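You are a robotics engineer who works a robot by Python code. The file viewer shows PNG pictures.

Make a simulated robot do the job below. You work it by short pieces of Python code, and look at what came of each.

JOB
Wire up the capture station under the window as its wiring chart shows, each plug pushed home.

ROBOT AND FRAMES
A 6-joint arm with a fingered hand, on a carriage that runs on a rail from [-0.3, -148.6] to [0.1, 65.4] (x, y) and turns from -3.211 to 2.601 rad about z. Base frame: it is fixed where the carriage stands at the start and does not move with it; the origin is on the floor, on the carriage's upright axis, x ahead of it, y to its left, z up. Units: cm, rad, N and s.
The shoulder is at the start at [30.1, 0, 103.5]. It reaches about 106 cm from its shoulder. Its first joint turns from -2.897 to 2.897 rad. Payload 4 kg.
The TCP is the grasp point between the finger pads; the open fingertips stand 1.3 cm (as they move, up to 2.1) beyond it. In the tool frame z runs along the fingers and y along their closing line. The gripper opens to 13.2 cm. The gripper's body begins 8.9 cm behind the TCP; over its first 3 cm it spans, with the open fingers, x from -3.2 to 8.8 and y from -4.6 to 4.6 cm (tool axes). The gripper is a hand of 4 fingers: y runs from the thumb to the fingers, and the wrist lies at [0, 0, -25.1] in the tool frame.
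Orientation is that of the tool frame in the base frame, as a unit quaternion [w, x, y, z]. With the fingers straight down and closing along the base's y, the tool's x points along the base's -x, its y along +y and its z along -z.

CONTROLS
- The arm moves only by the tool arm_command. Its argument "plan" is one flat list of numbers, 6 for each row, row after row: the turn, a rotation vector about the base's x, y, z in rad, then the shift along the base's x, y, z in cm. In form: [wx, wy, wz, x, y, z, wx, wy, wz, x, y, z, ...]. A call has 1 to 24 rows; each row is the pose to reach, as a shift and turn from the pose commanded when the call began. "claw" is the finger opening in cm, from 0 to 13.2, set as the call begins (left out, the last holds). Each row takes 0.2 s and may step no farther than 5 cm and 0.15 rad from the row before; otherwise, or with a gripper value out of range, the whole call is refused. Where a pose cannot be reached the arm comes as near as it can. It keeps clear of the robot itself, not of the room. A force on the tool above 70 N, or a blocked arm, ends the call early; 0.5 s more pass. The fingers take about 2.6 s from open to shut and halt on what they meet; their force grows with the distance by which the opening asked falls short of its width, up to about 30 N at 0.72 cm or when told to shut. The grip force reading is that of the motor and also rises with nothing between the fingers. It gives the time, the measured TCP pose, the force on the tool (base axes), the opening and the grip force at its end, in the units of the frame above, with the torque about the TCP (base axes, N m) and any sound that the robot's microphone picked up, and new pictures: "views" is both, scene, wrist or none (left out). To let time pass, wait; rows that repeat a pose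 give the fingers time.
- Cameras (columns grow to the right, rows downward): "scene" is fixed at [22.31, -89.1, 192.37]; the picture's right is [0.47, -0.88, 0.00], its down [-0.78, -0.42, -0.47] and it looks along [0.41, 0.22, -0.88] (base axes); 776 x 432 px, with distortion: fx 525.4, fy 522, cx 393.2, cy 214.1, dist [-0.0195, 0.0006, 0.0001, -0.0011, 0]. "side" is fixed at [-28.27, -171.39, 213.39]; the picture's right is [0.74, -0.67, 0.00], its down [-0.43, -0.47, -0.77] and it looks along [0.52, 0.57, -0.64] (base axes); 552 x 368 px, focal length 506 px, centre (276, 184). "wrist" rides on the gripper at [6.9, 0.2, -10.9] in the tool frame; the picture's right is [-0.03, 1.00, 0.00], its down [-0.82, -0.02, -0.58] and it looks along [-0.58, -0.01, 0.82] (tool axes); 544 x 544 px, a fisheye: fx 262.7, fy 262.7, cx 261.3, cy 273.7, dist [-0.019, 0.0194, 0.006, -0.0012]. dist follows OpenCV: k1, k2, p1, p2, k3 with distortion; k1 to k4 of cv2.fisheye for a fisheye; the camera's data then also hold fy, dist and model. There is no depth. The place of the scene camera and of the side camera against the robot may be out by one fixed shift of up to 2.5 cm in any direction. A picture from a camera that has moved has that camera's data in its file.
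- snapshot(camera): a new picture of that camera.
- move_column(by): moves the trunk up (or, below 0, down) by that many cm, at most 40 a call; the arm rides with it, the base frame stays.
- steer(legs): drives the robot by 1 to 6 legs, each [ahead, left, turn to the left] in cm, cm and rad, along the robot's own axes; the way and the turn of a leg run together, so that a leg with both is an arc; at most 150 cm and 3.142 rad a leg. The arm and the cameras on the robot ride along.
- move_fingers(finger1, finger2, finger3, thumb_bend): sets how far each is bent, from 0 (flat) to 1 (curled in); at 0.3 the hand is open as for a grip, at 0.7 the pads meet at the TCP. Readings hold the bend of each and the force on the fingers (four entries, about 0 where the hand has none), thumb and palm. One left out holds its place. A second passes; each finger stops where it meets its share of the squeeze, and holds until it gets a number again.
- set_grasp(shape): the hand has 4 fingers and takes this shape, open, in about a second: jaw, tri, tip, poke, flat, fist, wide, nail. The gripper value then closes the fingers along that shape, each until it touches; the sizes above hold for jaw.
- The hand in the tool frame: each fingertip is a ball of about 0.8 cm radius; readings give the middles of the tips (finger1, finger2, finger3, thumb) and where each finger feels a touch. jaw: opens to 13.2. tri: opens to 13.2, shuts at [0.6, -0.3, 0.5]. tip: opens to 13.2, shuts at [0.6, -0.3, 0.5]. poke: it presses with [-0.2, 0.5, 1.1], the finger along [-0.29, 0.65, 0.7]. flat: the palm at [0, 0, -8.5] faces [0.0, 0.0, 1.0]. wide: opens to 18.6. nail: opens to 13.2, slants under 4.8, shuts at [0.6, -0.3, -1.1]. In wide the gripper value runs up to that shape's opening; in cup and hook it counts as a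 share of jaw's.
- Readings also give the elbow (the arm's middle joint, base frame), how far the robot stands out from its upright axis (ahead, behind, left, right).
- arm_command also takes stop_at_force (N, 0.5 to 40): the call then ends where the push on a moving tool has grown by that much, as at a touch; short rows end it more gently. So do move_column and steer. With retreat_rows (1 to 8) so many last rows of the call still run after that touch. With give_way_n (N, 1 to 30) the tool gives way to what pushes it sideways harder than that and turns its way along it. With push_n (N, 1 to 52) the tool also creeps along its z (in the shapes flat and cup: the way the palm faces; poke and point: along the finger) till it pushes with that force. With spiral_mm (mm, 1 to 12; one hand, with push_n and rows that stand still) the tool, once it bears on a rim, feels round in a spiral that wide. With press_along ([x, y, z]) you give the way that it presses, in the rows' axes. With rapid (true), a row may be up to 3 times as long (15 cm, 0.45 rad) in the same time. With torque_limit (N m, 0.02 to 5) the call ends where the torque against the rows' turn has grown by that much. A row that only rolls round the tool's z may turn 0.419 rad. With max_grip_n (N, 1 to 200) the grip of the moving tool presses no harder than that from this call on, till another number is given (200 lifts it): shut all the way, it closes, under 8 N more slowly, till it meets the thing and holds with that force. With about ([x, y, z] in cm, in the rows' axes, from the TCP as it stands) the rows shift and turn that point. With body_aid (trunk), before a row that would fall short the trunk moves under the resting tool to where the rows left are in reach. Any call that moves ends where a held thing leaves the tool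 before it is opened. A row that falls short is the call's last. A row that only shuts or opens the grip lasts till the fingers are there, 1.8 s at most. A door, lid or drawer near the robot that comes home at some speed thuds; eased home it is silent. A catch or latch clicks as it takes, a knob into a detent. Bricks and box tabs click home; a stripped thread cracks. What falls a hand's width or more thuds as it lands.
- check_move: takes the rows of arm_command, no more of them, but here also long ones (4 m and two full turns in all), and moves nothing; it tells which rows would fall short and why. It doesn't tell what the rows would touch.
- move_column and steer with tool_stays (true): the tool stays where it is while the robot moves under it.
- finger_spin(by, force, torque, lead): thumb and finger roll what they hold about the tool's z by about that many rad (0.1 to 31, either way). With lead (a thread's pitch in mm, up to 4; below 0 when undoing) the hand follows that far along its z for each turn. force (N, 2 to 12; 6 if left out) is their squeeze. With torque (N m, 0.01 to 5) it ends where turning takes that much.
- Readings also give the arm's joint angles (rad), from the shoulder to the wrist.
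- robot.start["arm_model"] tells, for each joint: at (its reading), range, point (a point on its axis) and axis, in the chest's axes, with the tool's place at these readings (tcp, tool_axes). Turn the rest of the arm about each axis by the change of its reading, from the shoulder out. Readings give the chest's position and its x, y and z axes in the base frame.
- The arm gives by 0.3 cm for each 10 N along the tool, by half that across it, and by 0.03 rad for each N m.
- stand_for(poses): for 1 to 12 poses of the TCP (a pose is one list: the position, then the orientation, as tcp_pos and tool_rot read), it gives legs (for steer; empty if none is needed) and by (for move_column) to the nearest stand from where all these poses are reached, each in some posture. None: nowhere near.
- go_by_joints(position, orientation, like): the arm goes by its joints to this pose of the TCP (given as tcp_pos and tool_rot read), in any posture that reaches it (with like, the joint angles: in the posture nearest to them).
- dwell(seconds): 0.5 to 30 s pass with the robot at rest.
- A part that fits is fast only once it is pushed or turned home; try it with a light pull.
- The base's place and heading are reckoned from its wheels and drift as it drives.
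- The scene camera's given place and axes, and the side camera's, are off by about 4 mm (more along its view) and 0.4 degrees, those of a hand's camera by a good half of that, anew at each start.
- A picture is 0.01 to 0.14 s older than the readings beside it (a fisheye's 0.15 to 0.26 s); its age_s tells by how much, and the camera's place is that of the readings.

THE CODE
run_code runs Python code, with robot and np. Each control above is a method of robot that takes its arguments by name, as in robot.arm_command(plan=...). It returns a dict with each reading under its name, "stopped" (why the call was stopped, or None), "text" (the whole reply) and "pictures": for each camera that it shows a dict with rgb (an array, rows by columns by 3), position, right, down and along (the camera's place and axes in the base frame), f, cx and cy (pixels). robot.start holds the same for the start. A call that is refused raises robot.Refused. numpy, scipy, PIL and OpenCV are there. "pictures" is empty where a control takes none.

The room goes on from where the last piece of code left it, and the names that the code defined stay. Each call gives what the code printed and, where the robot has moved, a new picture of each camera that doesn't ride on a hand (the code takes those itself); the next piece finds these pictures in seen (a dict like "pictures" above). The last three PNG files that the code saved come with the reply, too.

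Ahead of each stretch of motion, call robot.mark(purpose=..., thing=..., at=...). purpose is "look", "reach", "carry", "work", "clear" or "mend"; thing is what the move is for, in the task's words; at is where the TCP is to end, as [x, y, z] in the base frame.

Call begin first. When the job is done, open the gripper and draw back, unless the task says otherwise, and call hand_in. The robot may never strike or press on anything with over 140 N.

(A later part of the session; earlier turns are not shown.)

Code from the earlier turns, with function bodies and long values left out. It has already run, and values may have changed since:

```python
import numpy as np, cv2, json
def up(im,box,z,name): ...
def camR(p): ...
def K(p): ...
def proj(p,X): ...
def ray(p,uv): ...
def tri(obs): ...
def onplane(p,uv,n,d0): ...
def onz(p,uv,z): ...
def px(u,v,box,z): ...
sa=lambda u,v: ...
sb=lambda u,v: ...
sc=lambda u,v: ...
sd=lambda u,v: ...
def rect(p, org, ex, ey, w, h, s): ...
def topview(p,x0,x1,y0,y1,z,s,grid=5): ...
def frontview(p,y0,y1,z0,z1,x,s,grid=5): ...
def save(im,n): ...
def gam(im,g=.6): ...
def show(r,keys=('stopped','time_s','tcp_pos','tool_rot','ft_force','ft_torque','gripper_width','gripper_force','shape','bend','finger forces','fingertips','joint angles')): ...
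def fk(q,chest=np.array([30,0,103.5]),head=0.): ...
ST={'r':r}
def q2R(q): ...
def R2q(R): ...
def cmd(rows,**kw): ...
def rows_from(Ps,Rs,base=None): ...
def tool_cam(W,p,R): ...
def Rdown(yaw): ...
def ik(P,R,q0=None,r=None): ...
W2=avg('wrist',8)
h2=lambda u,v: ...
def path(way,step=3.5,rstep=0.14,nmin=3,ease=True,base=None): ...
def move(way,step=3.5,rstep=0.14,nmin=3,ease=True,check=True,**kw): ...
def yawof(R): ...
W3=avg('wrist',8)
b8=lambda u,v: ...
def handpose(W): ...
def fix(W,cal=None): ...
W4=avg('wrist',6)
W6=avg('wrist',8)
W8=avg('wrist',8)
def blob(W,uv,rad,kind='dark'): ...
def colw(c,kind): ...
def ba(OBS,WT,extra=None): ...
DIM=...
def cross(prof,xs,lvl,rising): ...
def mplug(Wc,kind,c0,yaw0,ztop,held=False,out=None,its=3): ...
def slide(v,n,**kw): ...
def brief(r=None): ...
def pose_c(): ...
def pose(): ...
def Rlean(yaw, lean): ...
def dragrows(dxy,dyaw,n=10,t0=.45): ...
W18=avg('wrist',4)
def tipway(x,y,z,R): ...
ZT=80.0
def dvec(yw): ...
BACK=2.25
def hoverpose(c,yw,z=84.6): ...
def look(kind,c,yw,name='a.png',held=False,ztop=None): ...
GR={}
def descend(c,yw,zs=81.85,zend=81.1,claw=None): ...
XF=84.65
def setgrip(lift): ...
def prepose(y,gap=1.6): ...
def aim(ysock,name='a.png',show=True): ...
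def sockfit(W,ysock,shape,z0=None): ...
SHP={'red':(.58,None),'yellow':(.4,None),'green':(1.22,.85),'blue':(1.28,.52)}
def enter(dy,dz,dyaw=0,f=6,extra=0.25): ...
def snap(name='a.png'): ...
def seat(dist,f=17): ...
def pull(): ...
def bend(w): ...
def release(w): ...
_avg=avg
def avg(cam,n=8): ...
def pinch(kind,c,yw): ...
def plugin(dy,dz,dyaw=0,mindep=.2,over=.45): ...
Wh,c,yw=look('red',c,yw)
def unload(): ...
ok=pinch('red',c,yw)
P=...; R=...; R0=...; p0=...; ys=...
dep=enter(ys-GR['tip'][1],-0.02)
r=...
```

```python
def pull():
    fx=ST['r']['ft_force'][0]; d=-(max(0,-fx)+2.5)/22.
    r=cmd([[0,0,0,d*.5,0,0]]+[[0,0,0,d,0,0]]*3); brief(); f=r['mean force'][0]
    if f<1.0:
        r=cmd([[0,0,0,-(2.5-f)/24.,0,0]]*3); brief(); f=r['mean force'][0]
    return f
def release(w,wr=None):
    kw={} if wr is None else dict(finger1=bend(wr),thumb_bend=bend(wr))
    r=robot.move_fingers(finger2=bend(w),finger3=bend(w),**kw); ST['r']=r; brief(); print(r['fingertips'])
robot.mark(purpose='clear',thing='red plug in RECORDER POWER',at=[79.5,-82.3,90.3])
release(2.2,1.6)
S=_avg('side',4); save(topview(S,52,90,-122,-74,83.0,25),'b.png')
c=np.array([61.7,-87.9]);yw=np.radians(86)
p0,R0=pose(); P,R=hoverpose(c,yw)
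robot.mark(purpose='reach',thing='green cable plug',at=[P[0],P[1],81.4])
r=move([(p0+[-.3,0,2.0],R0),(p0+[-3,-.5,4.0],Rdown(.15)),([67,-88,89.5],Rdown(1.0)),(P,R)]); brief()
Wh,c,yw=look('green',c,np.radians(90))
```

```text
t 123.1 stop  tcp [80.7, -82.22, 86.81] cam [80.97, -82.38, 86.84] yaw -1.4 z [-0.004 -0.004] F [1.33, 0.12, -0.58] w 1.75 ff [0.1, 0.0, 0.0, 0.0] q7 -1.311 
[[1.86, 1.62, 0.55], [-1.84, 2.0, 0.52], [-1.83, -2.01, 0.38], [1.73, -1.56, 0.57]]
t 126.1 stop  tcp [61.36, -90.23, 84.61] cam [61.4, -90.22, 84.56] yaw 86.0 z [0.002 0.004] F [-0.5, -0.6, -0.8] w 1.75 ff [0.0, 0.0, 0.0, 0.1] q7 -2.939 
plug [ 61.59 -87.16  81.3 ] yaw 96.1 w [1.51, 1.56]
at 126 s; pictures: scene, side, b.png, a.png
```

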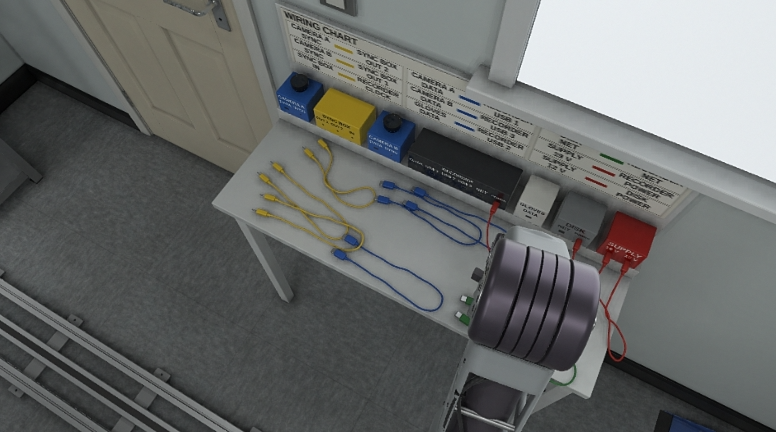

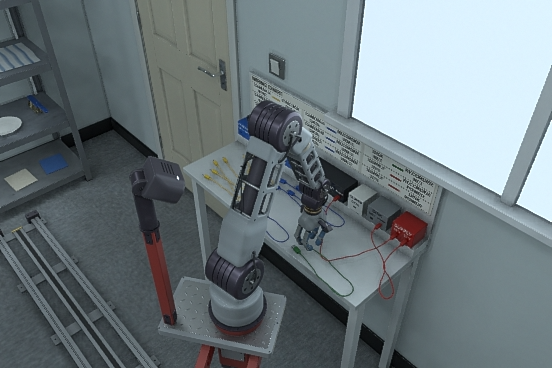

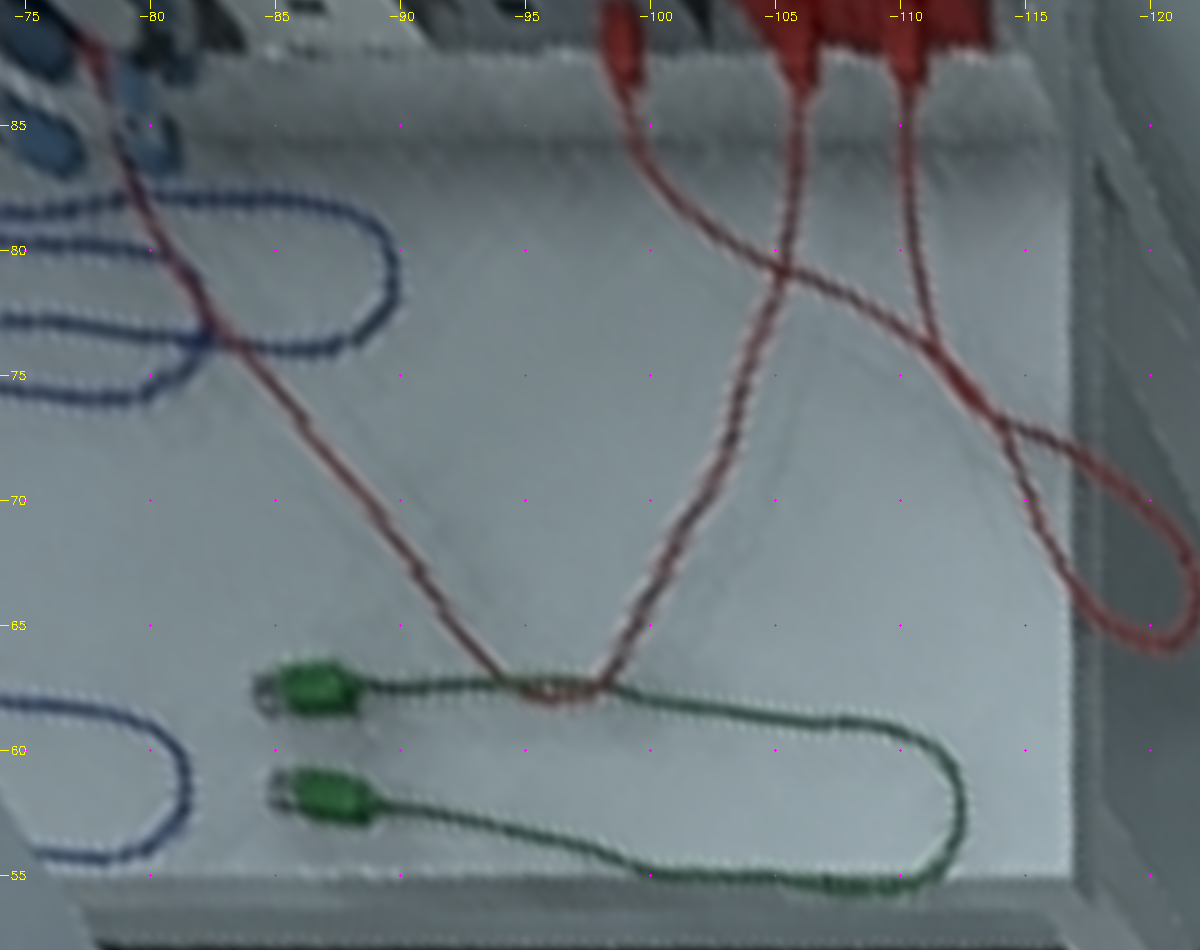

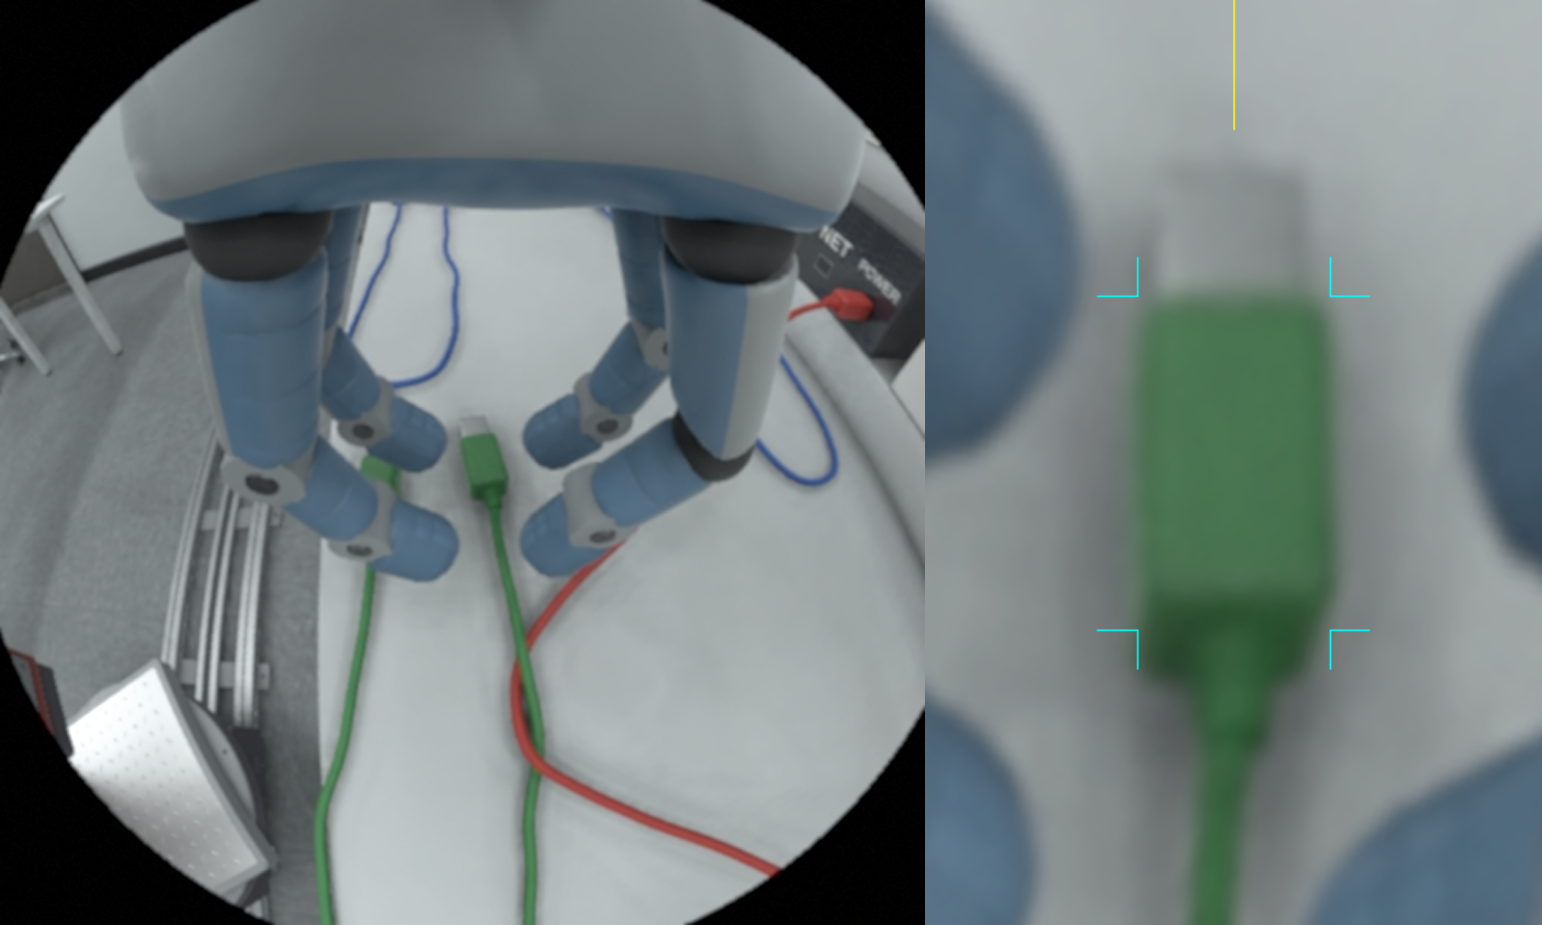

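```python
DIM['green'].update(L=2.4,W=1.5,H=1.3,pin=1.2)
out=[]; c,yw,ws=mplug(fix(Wh),'green',c,yw,81.3,out=out); print(c,np.degrees(yw),ws)
for a in(88,89,90,91,92,94):
    P,R=hoverpose(c,np.radians(a),81.5); rows=rows_from([P],[R]); print(a,ik(P,R)[0][6].round(3),robot.check_move(plan=rows.ravel().tolist())['text'][:150].replace('\n',' | '))
# side views of the green plug for its height and nose
o=[cv2.resize(gam(W['rgb'],.7)[v-32:v+32,u-32:u+32],None,fx=8,fy=8,interpolation=cv2.INTER_CUBIC) for W,u,v in[(W6,488,295),(W2,367,114),(W2,369,82)]]
save(np.hstack(o),'a.png')
```

```text
[ 61.5832956 -87.0627038  81.3      ] 96.19966075659345 (np.float64(1.49), np.float64(1.55))
88 -2.941 every row is in reach | fingertips at the last pose, as now bent (base frame): [[59.9, -90.9, 81.0], [59.6, -87.3, 81.0], [63.6, -87.5, 81.0], [63.1, -9
89 -2.959 every row is in reach | fingertips at the last pose, as now bent (base frame): [[60.0, -91.0, 81.0], [59.6, -87.4, 81.0], [63.6, -87.5, 81.0], [63.2, -9
90 -2.977 every row is in reach | fingertips at the last pose, as now bent (base frame): [[60.0, -91.0, 81.0], [59.7, -87.4, 81.0], [63.7, -87.4, 81.0], [63.2, -9
91 -2.994 every row is in reach | fingertips at the last pose, as now bent (base frame): [[60.1, -91.0, 81.0], [59.7, -87.4, 81.0], [63.7, -87.4, 81.0], [63.3, -9
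92 -3.012 every row is in reach | fingertips at the last pose, as now bent (base frame): [[60.2, -91.1, 81.0], [59.7, -87.5, 81.0], [63.7, -87.3, 81.0], [63.4, -9
94 -3.047 every row is in reach | fingertips at the last pose, as now bent (base frame): [[60.3, -91.1, 81.0], [59.7, -87.5, 81.0], [63.7, -87.3, 81.0], [63.5, -9
at 126 s; pictures: scene, side, a.png
```

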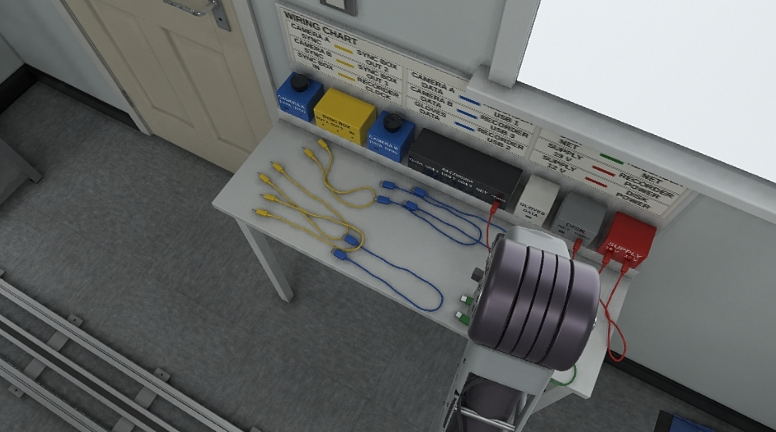

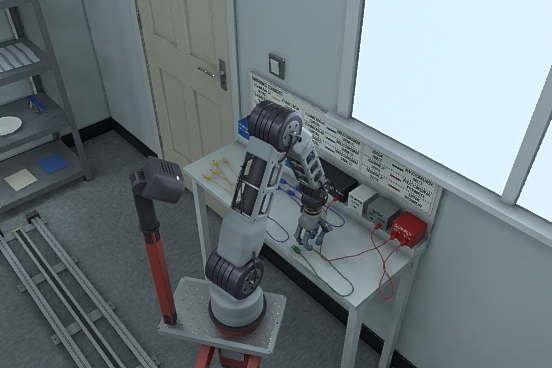

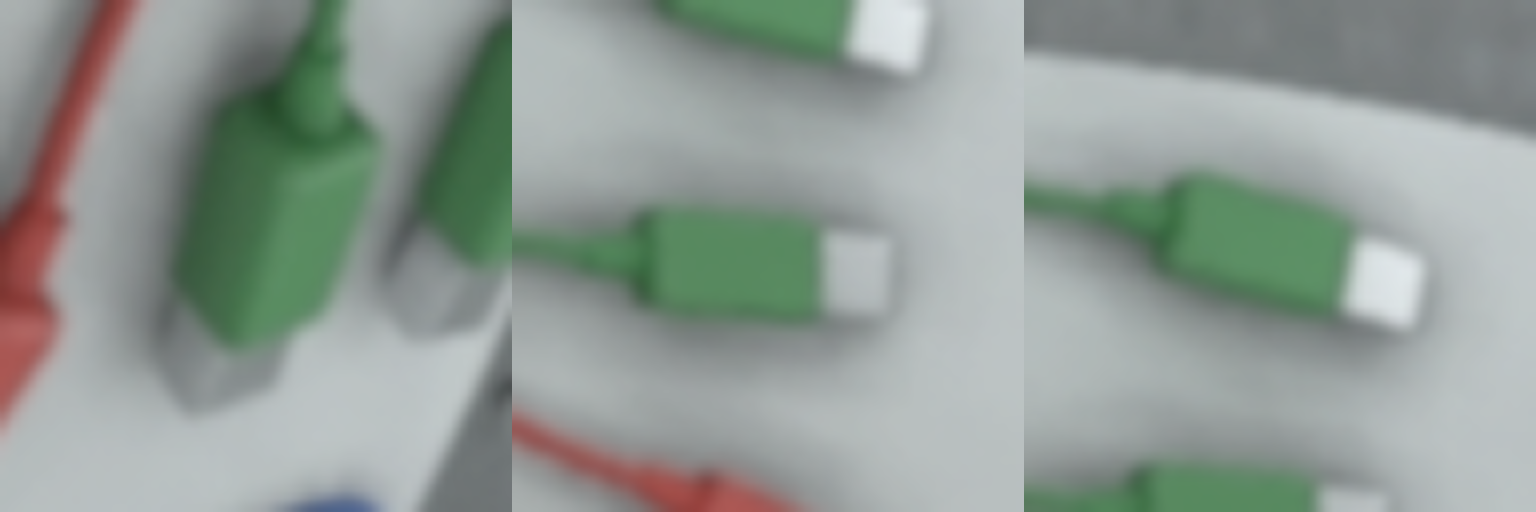

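```python
from scipy.optimize import minimize
SPH=np.array([[np.cos(a)*np.cos(b),np.sin(a)*np.cos(b),np.sin(b)] for a in np.linspace(0,2*np.pi,10,endpoint=False) for b in np.linspace(-1.3,1.3,6)])
def hullmask(Wc,pts,box,ss=4):
    uv=(proj(Wc,pts)-np.array(box[:2])+.5)*ss-.5
    m=np.zeros(((box[3]-box[1])*ss,(box[2]-box[0])*ss),np.uint8)
    cv2.fillConvexPoly(m,cv2.convexHull((uv*16).astype(np.int32)),255,cv2.LINE_AA,4); return m
def plugmask(Wc,c,yw,L,Wd,H,box,rr=.13,ss=4):
    d=dvec(yw);n=np.array([-d[1],d[0],0]);z=np.array([0,0,1.]); c=np.array([c[0],c[1],ZT+H/2])
    cs=np.array([c+a*(L/2-rr)*d+b*(Wd/2-rr)*n+e*(H/2-rr)*z for a in(-1,1) for b in(-1,1) for e in(-1,1)])
    m=hullmask(Wc,(cs[:,None]+rr*SPH[None]).reshape(-1,3),box,ss)
    ring=lambda a,r_:np.array([c+a*d+r_*(np.cos(t)*n+np.sin(t)*z) for t in np.linspace(0,6.28,12)])
    m2=hullmask(Wc,np.vstack([ring(-L/2,.36),ring(-L/2-.8,.27)]),box,ss)
    ex=hullmask(Wc,np.vstack([ring(-L/2-.75,.7),ring(-L/2-3,.9)]),box,ss)
    f=lambda m:cv2.resize(cv2.GaussianBlur(m.astype(np.float32)/255,(0,0),1.0*ss),None,fx=1/ss,fy=1/ss,interpolation=cv2.INTER_AREA)
    return f(np.maximum(m,m2)),f(ex)
def fitdims(kind,views,x0):
    data=[]
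    for W,c,yw in views:
        Wc=fix(W); u,v=proj(Wc,[c[0],c[1],ZT+.6])[0]; R_=int(2.6*262/np.linalg.norm(Wc['position']-np.r_[c[:2],ZT]))
        box=(max(0,int(u-R_)),max(0,int(v-R_)),min(544,int(u+R_)),min(544,int(v+R_))); im=W['rgb'][box[1]:box[3],box[0]:box[2]].astype(float)
        data.append((Wc,box,im,c,yw))
    def res(x,vis=None):
        out=[]
        for i,(Wc,box,im,c,yw) in enumerate(data):
            m,ex=plugmask(Wc,np.array(c[:2])+x[3+3*i:5+3*i],yw+x[5+3*i],*x[:3],box)
            ch={'red':1,'green':0,'blue':0,'yellow':2}[kind]; g=im[...,ch]; w=colw(im,kind)
            inside=m>.9; a=np.median(im[inside],0); bgm=(m<.1)&(m>.003); b=np.median(im[bgm],0)
            # unmix: colour = s1*plug + s2*grey
            A=np.c_[a,b]; k=np.linalg.lstsq(A,im.reshape(-1,3).T,rcond=None)[0]; k=np.clip(k,0,None); al=(k[0]/(k[0]+k[1]+1e-6)).reshape(m.shape)
            wt=(1-ex)*(cv2.dilate((m>.05).astype(np.uint8),np.ones((5,5)))>0)
            out.append(((m-al)*wt).ravel())
            if vis is not None:
                o=cv2.resize(gam(im.astype(np.uint8),.7),(480,480),interpolation=cv2.INTER_CUBIC); mm=cv2.resize(m,(480,480),interpolation=cv2.INTER_CUBIC)
                cs,_=cv2.findContours((mm>.5).astype(np.uint8),cv2.RETR_LIST,cv2.CHAIN_APPROX_NONE); cv2.drawContours(o,cs,-1,(255,0,255),1); vis.append(o)
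        return np.concatenate(out)
    x=np.r_[x0,np.zeros(3*len(data))]
    for it in range(12):
        r0=res(x); J=np.array([(res(x+.04*e)-res(x-.04*e))/.08 for e in np.eye(len(x))]).T
        x=x-np.linalg.solve(J.T@J+np.eye(len(x))*2,J.T@r0)
    vis=[];res(x,vis); print(kind,x.round(2)); return vis
v1=fitdims('green',[(W2,[61.7,-87.9],np.radians(90)),(W3,[61.7,-87.9],np.radians(90)),(W6,[61.7,-87.9],np.radians(90))],[2.4,1.5,1.3])
v2=fitdims('red',[(W2,[65.6,-86.9],np.radians(69)),(W6,[65.6,-86.9],np.radians(69)),(W4,[78.8,-93.05],np.radians(76))],[2.6,1.2,1.2])
save(np.vstack([np.hstack(v1),np.hstack(v2)]),'a.png')
```

```text
green [ 2.38  1.39  1.19  0.02  0.24  0.04 -0.16  0.26  0.01 -0.52  0.46  0.04]
red [ 2.62  1.19  1.04  0.17  0.25 -0.   -0.25  0.47  0.01  0.02  0.08 -0.01]
at 126 s; pictures: a.png
```

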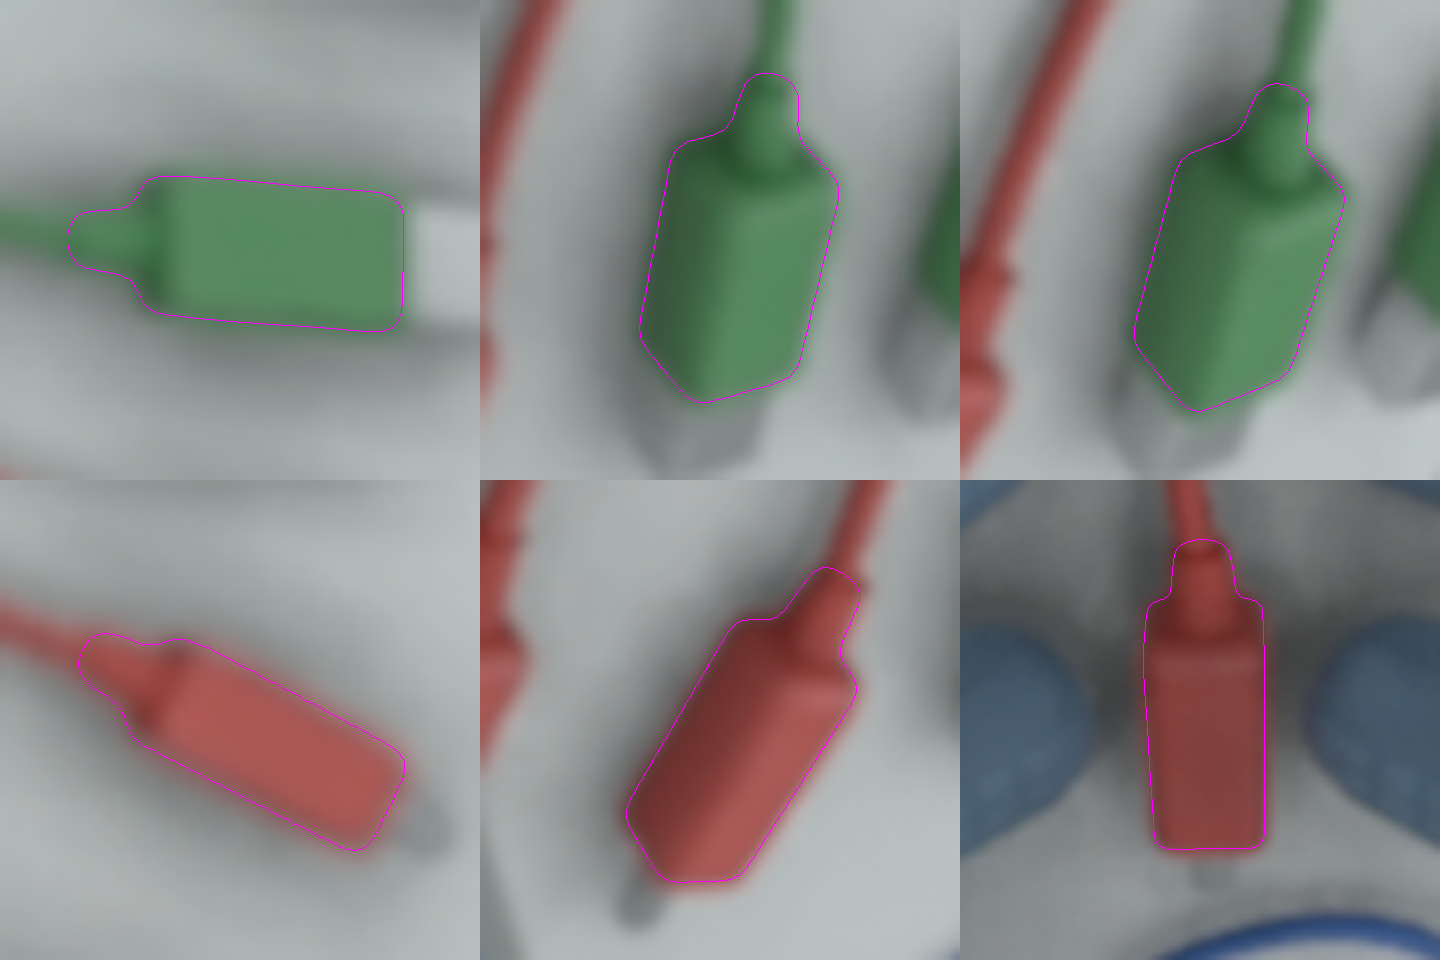

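```python
DIM['green'].update(H=1.32)
def descend2(c,yw,hy):
    pin_=np.array([c[0],c[1],0])-(BACK-1.8)*dvec(yw); return descend(pin_+(BACK-1.8)*dvec(hy),hy)
r=descend2(c,yw,np.radians(90.5)); unload(); ok=pinch('green',c,yw); print(ok)
```

```text
t 129.3 stop stopped in row 13: the force on the tool changed by as much  tcp [61.76, -89.21, 81.42] cam [61.71, -89.32, 81.54] yaw 90.2 z [ 0.001 -0.004] F [-0.7, -0.2, 0.4] w 1.75 ff [0.0, 0.9, 0.0, 0.0] q7 -2.965 
touch [None, [-2.05, 2.1, 1.33], None, None]
t 129.9 stop  tcp [61.74, -89.21, 81.39] cam [61.69, -89.33, 81.51] yaw 90.2 z [ 0.001 -0.004] F [-0.1, -0.6, -0.3] w 1.75 ff [0.1, 0.0, 0.0, 0.0] q7 -2.964 
t 130.8 stop  tcp [61.75, -89.21, 81.39] cam [61.69, -89.33, 81.5] yaw 90.2 z [ 0.001 -0.004] F [0.23, -0.09, 0.02] w 1.75 ff [0.1, 9.4, 9.5, 0.0] q7 -2.964 
[[1.86, 1.62, 0.55], [-1.84, 1.26, 0.3], [-1.68, -1.4, 0.3], [1.73, -1.56, 0.57]] [None, [-1.88, 0.81, 0.33], [-1.8, -0.82, 0.27], None]
before [-2.5  -0.18  0.12] dyaw 5.0 after [-2.67  0.    0.11] dyaw 3.0 [1.47, 1.44]
zpick 81.45 lift 0.18
grip [-2.5   0.01 -0.06] zaxis 0.61 dyaw 2.9
True
at 131 s; pictures: scene, side, c.png
```

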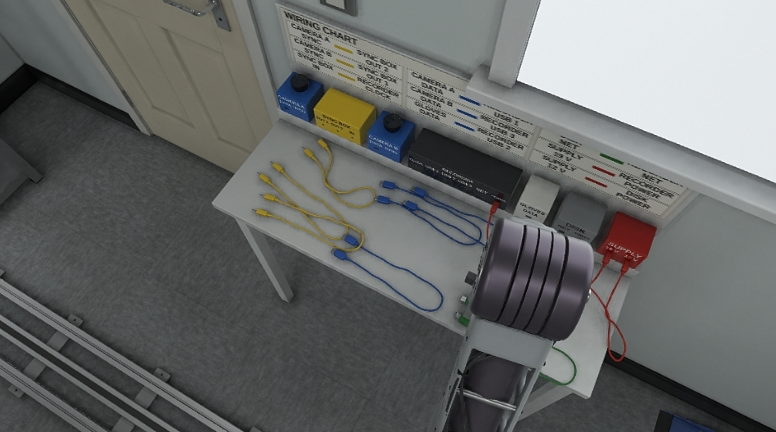

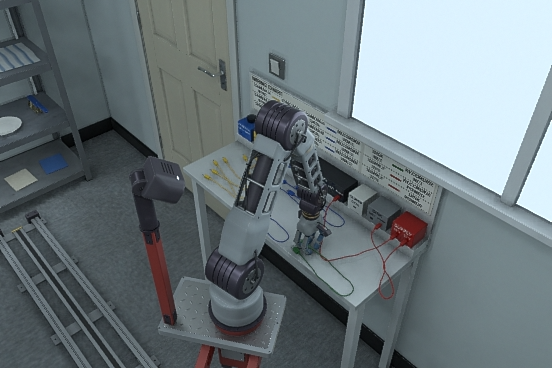

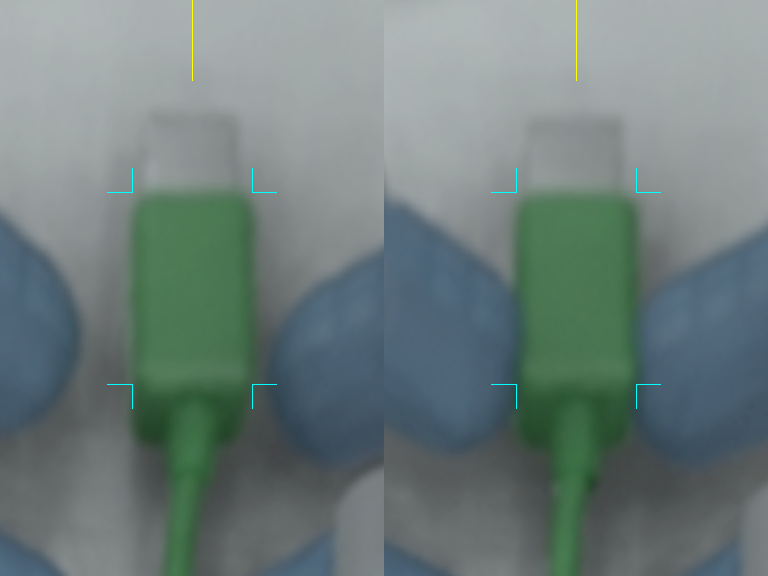

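```python
p0,R0=pose(); P,R=prepose(-78.15,1.9)
robot.mark(purpose='carry',thing='green plug to RECORDER NET',at=[P[0]+3.1,P[1],P[2]])
r=move([(p0+[.5,.8,2.8],Rdown(1.5)),([68.5,-81.5,87.5],Rdown(.7)),([74.5,-78.3,87.6],Rdown(.1)),(P,R)],rstep=.12); brief()
W=aim(-78.15); ys,zs=sockfit(W,-78.15,SHP['green'])
```

```text
t 134.1 stop  tcp [77.8, -77.89, 86.93] cam [77.88, -78.09, 86.74] yaw -2.5 z [ 0.002 -0.002] F [0.9, 0.7, 0.5] w 1.75 ff [0.1, 9.5, 9.5, 0.0] q7 -1.203 
in tool [-2.55 -0.   -0.05] was [-2.5   0.01 -0.06] plug yaw -0.1 [1.41, 1.41]
tip [ 82.78 -78.11  86.23] hand [ 77.84 -77.99  86.84] [ 77.84 -77.99  86.84]
socket y -78.15 z(on XF) 86.38 score 655
at 134 s; pictures: scene, side, a.png, b.png
```

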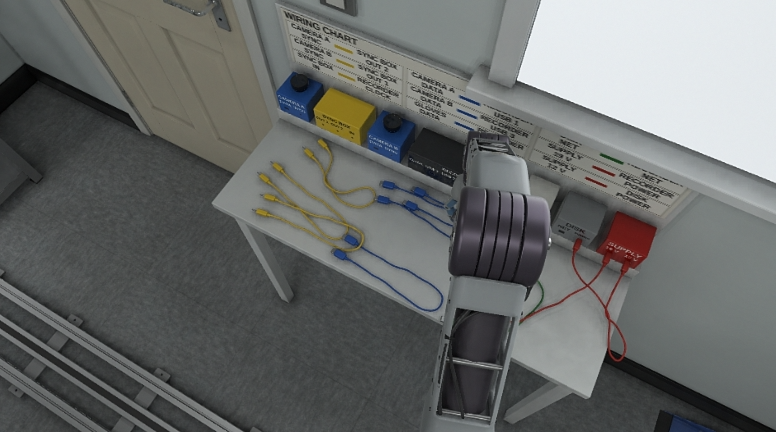

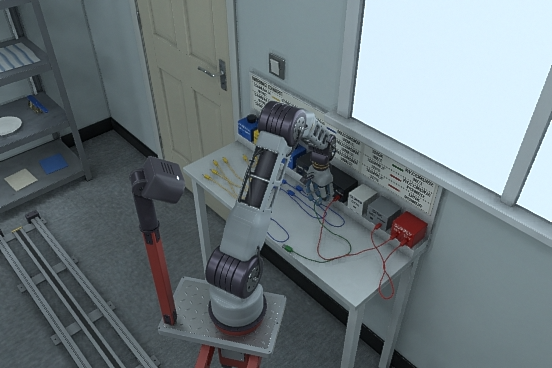

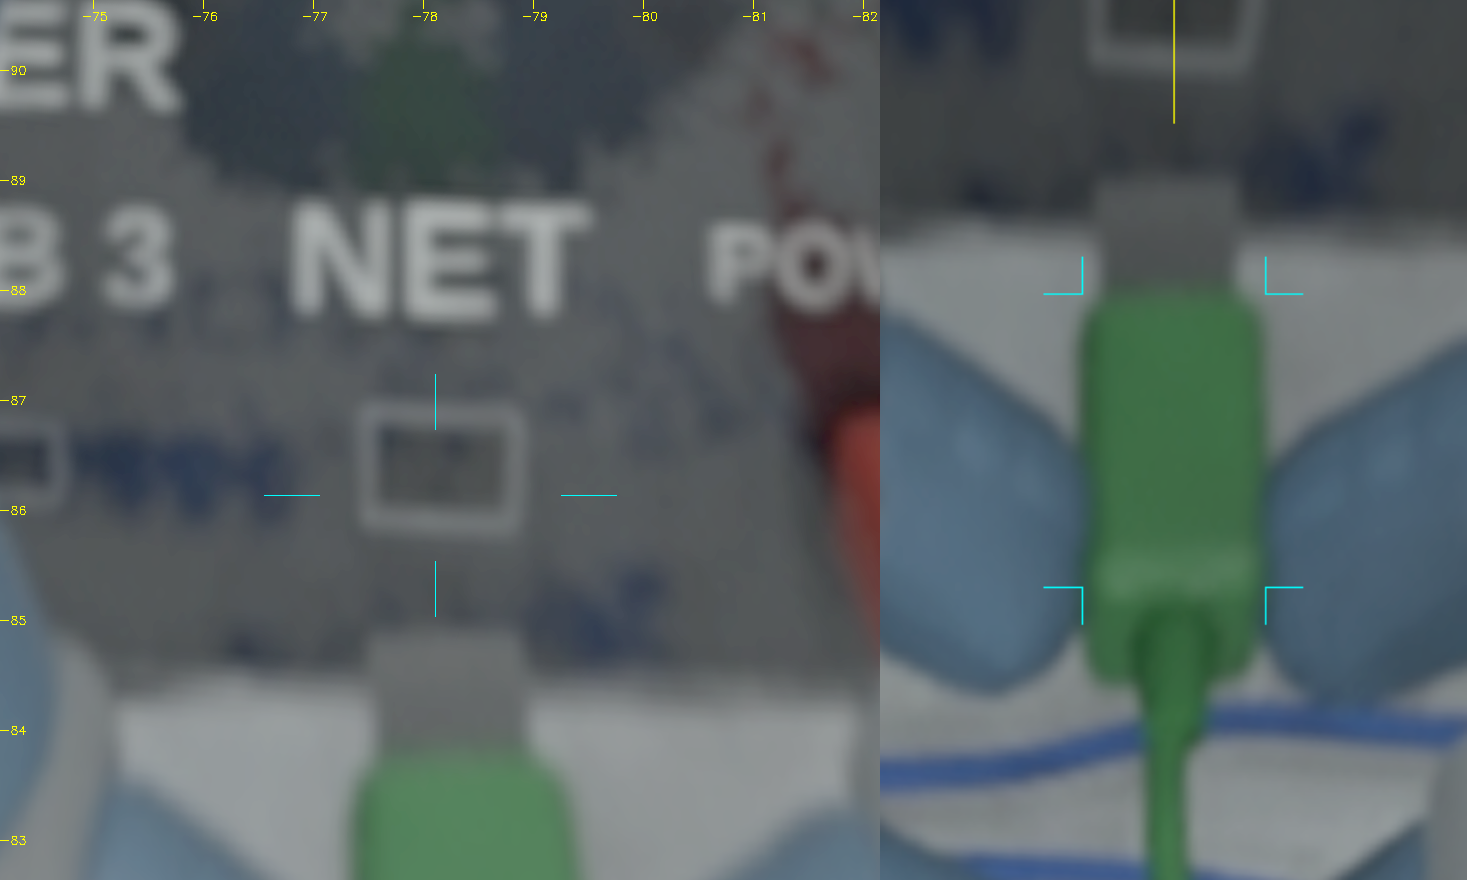

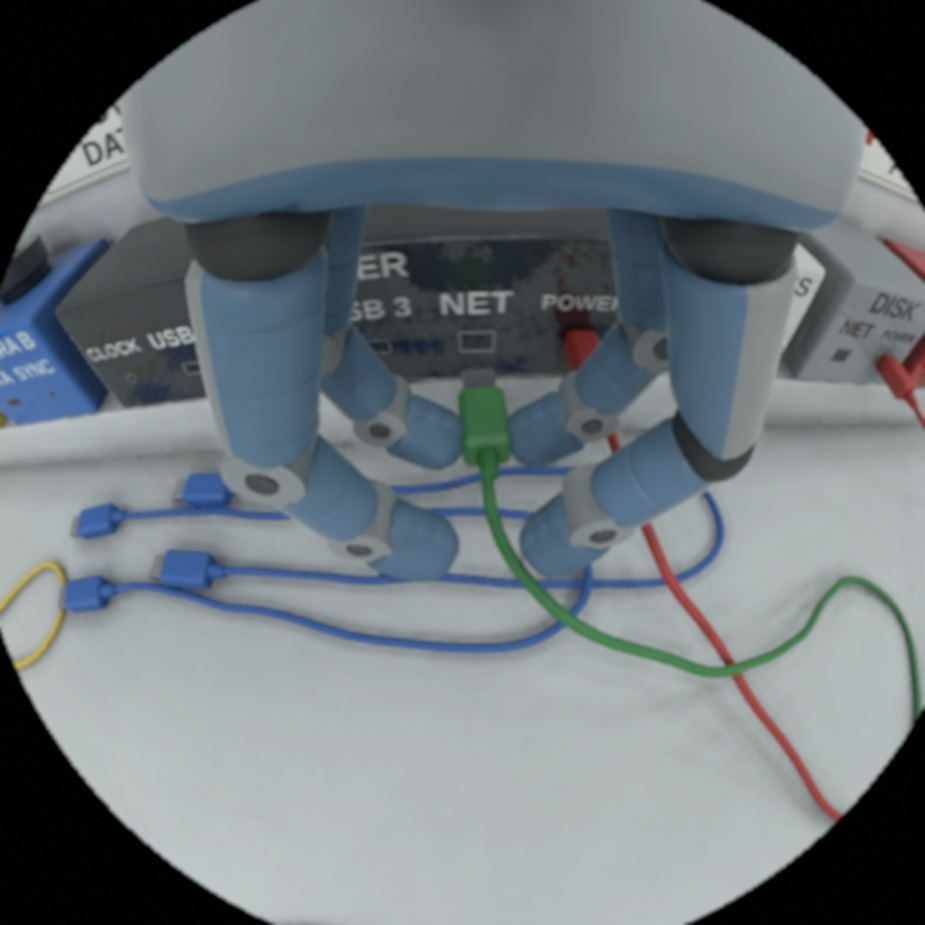

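```python
robot.mark(purpose='work',thing='green plug into RECORDER NET',at=[80.9,-78.05,86.85])
dep=enter(-0.07,0.0); W=snap('a.png')
```

```text
t 137.4 stop stopped in row 14: the force on the tool changed by as much  tcp [80.34, -78.16, 86.9] cam [80.3, -78.02, 86.79] yaw -2.4 z [-0.    -0.002] F [-1.4, 0.1, -0.7] w 1.75 ff [0.0, 9.8, 9.5, 0.1] q7 -1.22 
gap was 1.87 depth 0.62 of 1.20
at 137 s; pictures: scene, side, a.png
```

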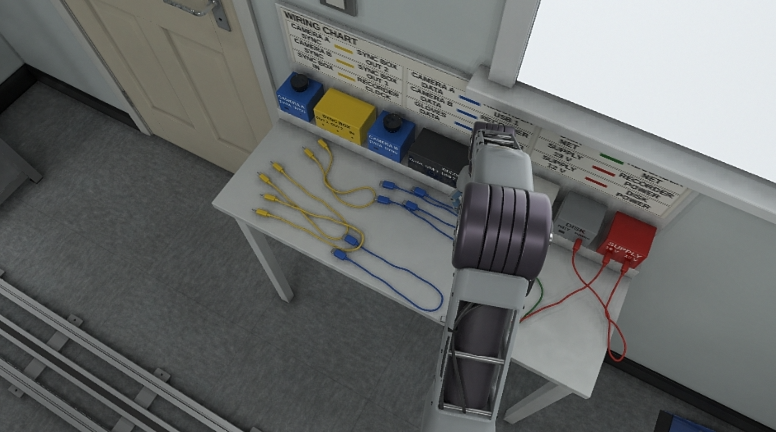

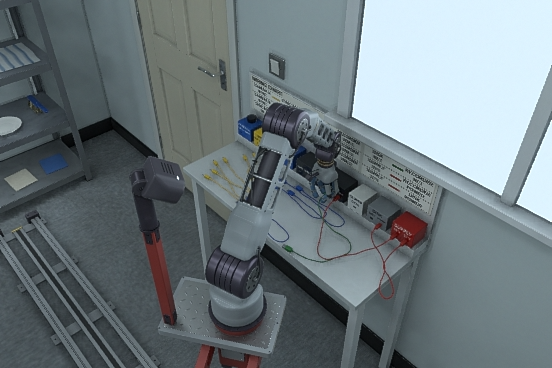

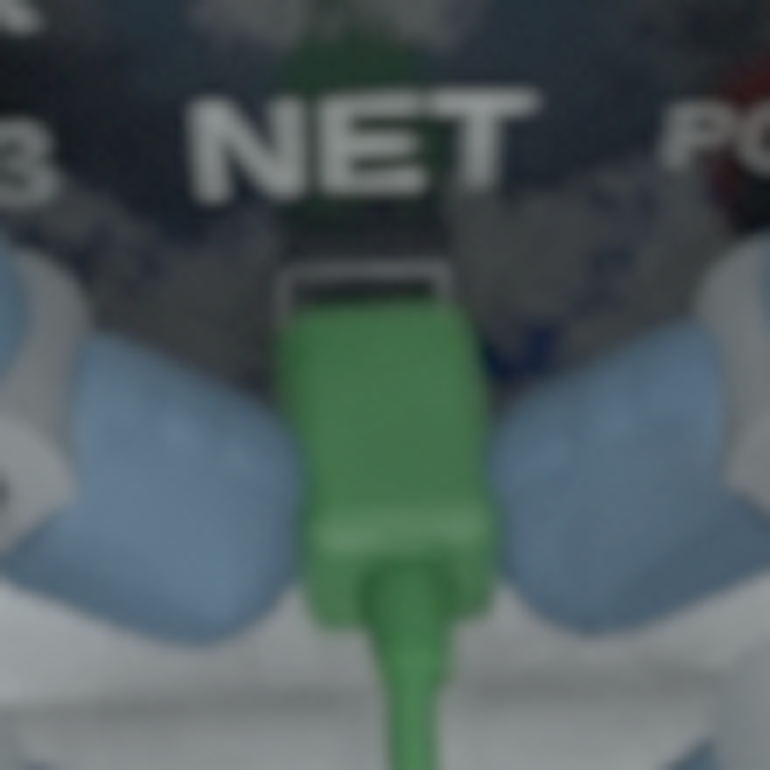

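```python
r=seat(1.2-dep+.42); W=snap('b.png')
if r.get('heard'): print(pull())
S=_avg('side',4); save(topview(S,50,90,-112,-64,83.0,25),'a.png')
```

```text
t 139.9 stop  tcp [80.93, -78.04, 86.71] cam [81.04, -77.97, 86.68] yaw -2.4 z [-0.002 -0.004] F [-10.5, 0.6, 0.5] w 1.75 ff [0.0, 10.3, 9.2, 0.1] q7 -1.225 HEARD snap
depth 1.28 [-10.5, 0.6, 0.5]
t 141.0 stop  tcp [80.78, -78.0, 86.88] cam [80.81, -78.12, 86.73] yaw -2.7 z [ 0.002 -0.   ] F [2.18, 1.76, -2.04] w 1.75 ff [0.0, 10.4, 8.7, 0.0] q7 -1.218 
2.18
at 141 s; pictures: scene, side, b.png, a.png
```

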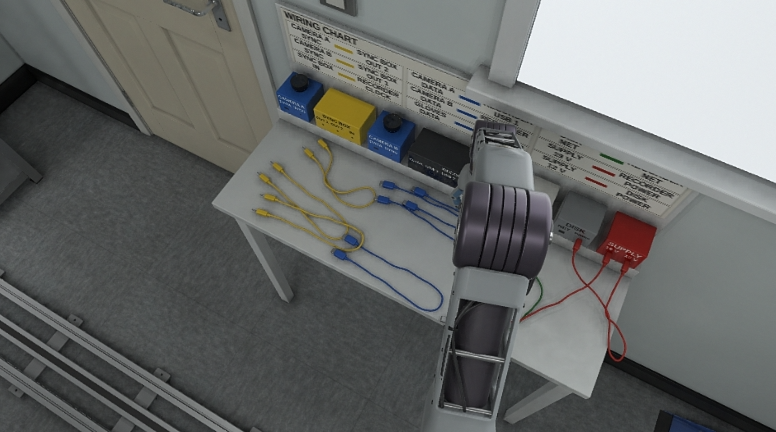

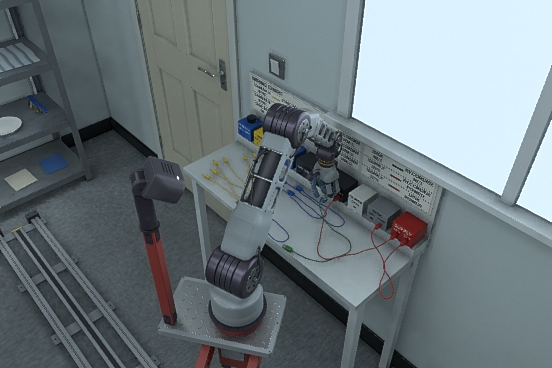

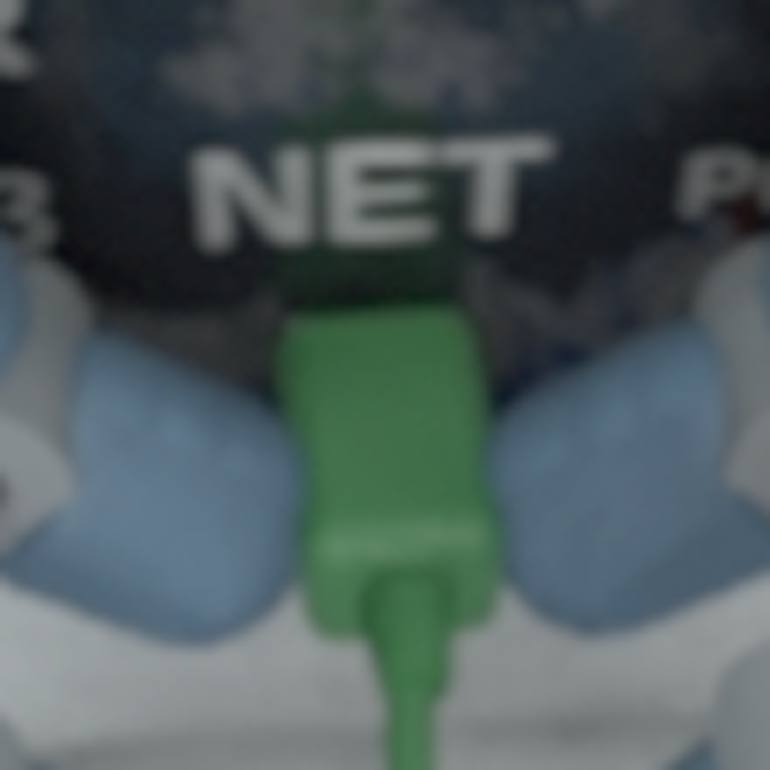

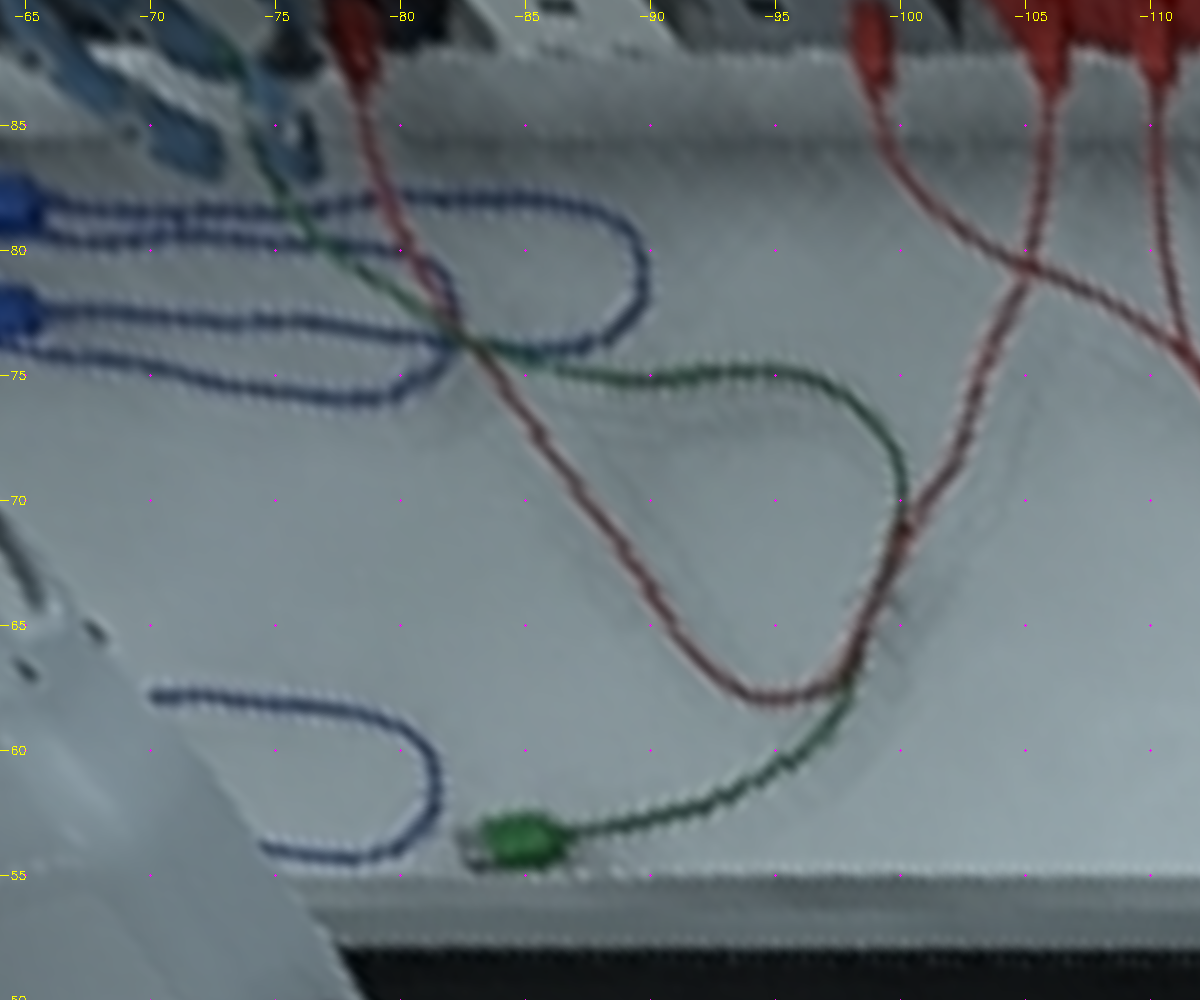

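```python
robot.mark(purpose='clear',thing='green plug in RECORDER NET',at=[79.5,-78,90.3])
release(2.15)
c=np.array([55.95,-85.2]);yw=np.radians(94)
p0,R0=pose(); P,R=hoverpose(c,yw)
robot.mark(purpose='reach',thing='other green plug',at=[P[0],P[1],81.4])
r=move([(p0+[-.3,0,2.0],R0),(p0+[-3,-.5,4.0],Rdown(.15)),([62,-85,89.5],Rdown(1.15)),(P,R)]); brief(); print(r['joint angles'])
Wh,c,yw=look('green',c,np.radians(96))
```

```text
t 142.2 stop  tcp [80.62, -78.25, 86.87] cam [80.78, -78.01, 86.72] yaw -2.9 z [ 0.002 -0.002] F [0.27, 0.62, -0.06] w 1.75 ff [0.1, 0.0, 0.0, 0.1] q7 -1.215 
[[1.86, 1.62, 0.55], [-1.8, 1.97, 0.37], [-1.79, -1.65, 0.44], [1.73, -1.56, 0.57]]
t 145.7 stop  tcp [56.12, -87.45, 84.69] cam [55.93, -87.46, 84.66] yaw 93.8 z [ 0.004 -0.001] F [1.0, -0.4, 0.1] w 1.75 ff [0.0, 0.0, 0.0, 0.0] q7 -2.957 
[0.342, 0.264, 0.0, 2.506, 0.0, 0.368, -2.957]
plug [ 55.68 -85.1   81.32] yaw 100.9 w [1.52, 1.53]
at 146 s; pictures: scene, side, a.png
```

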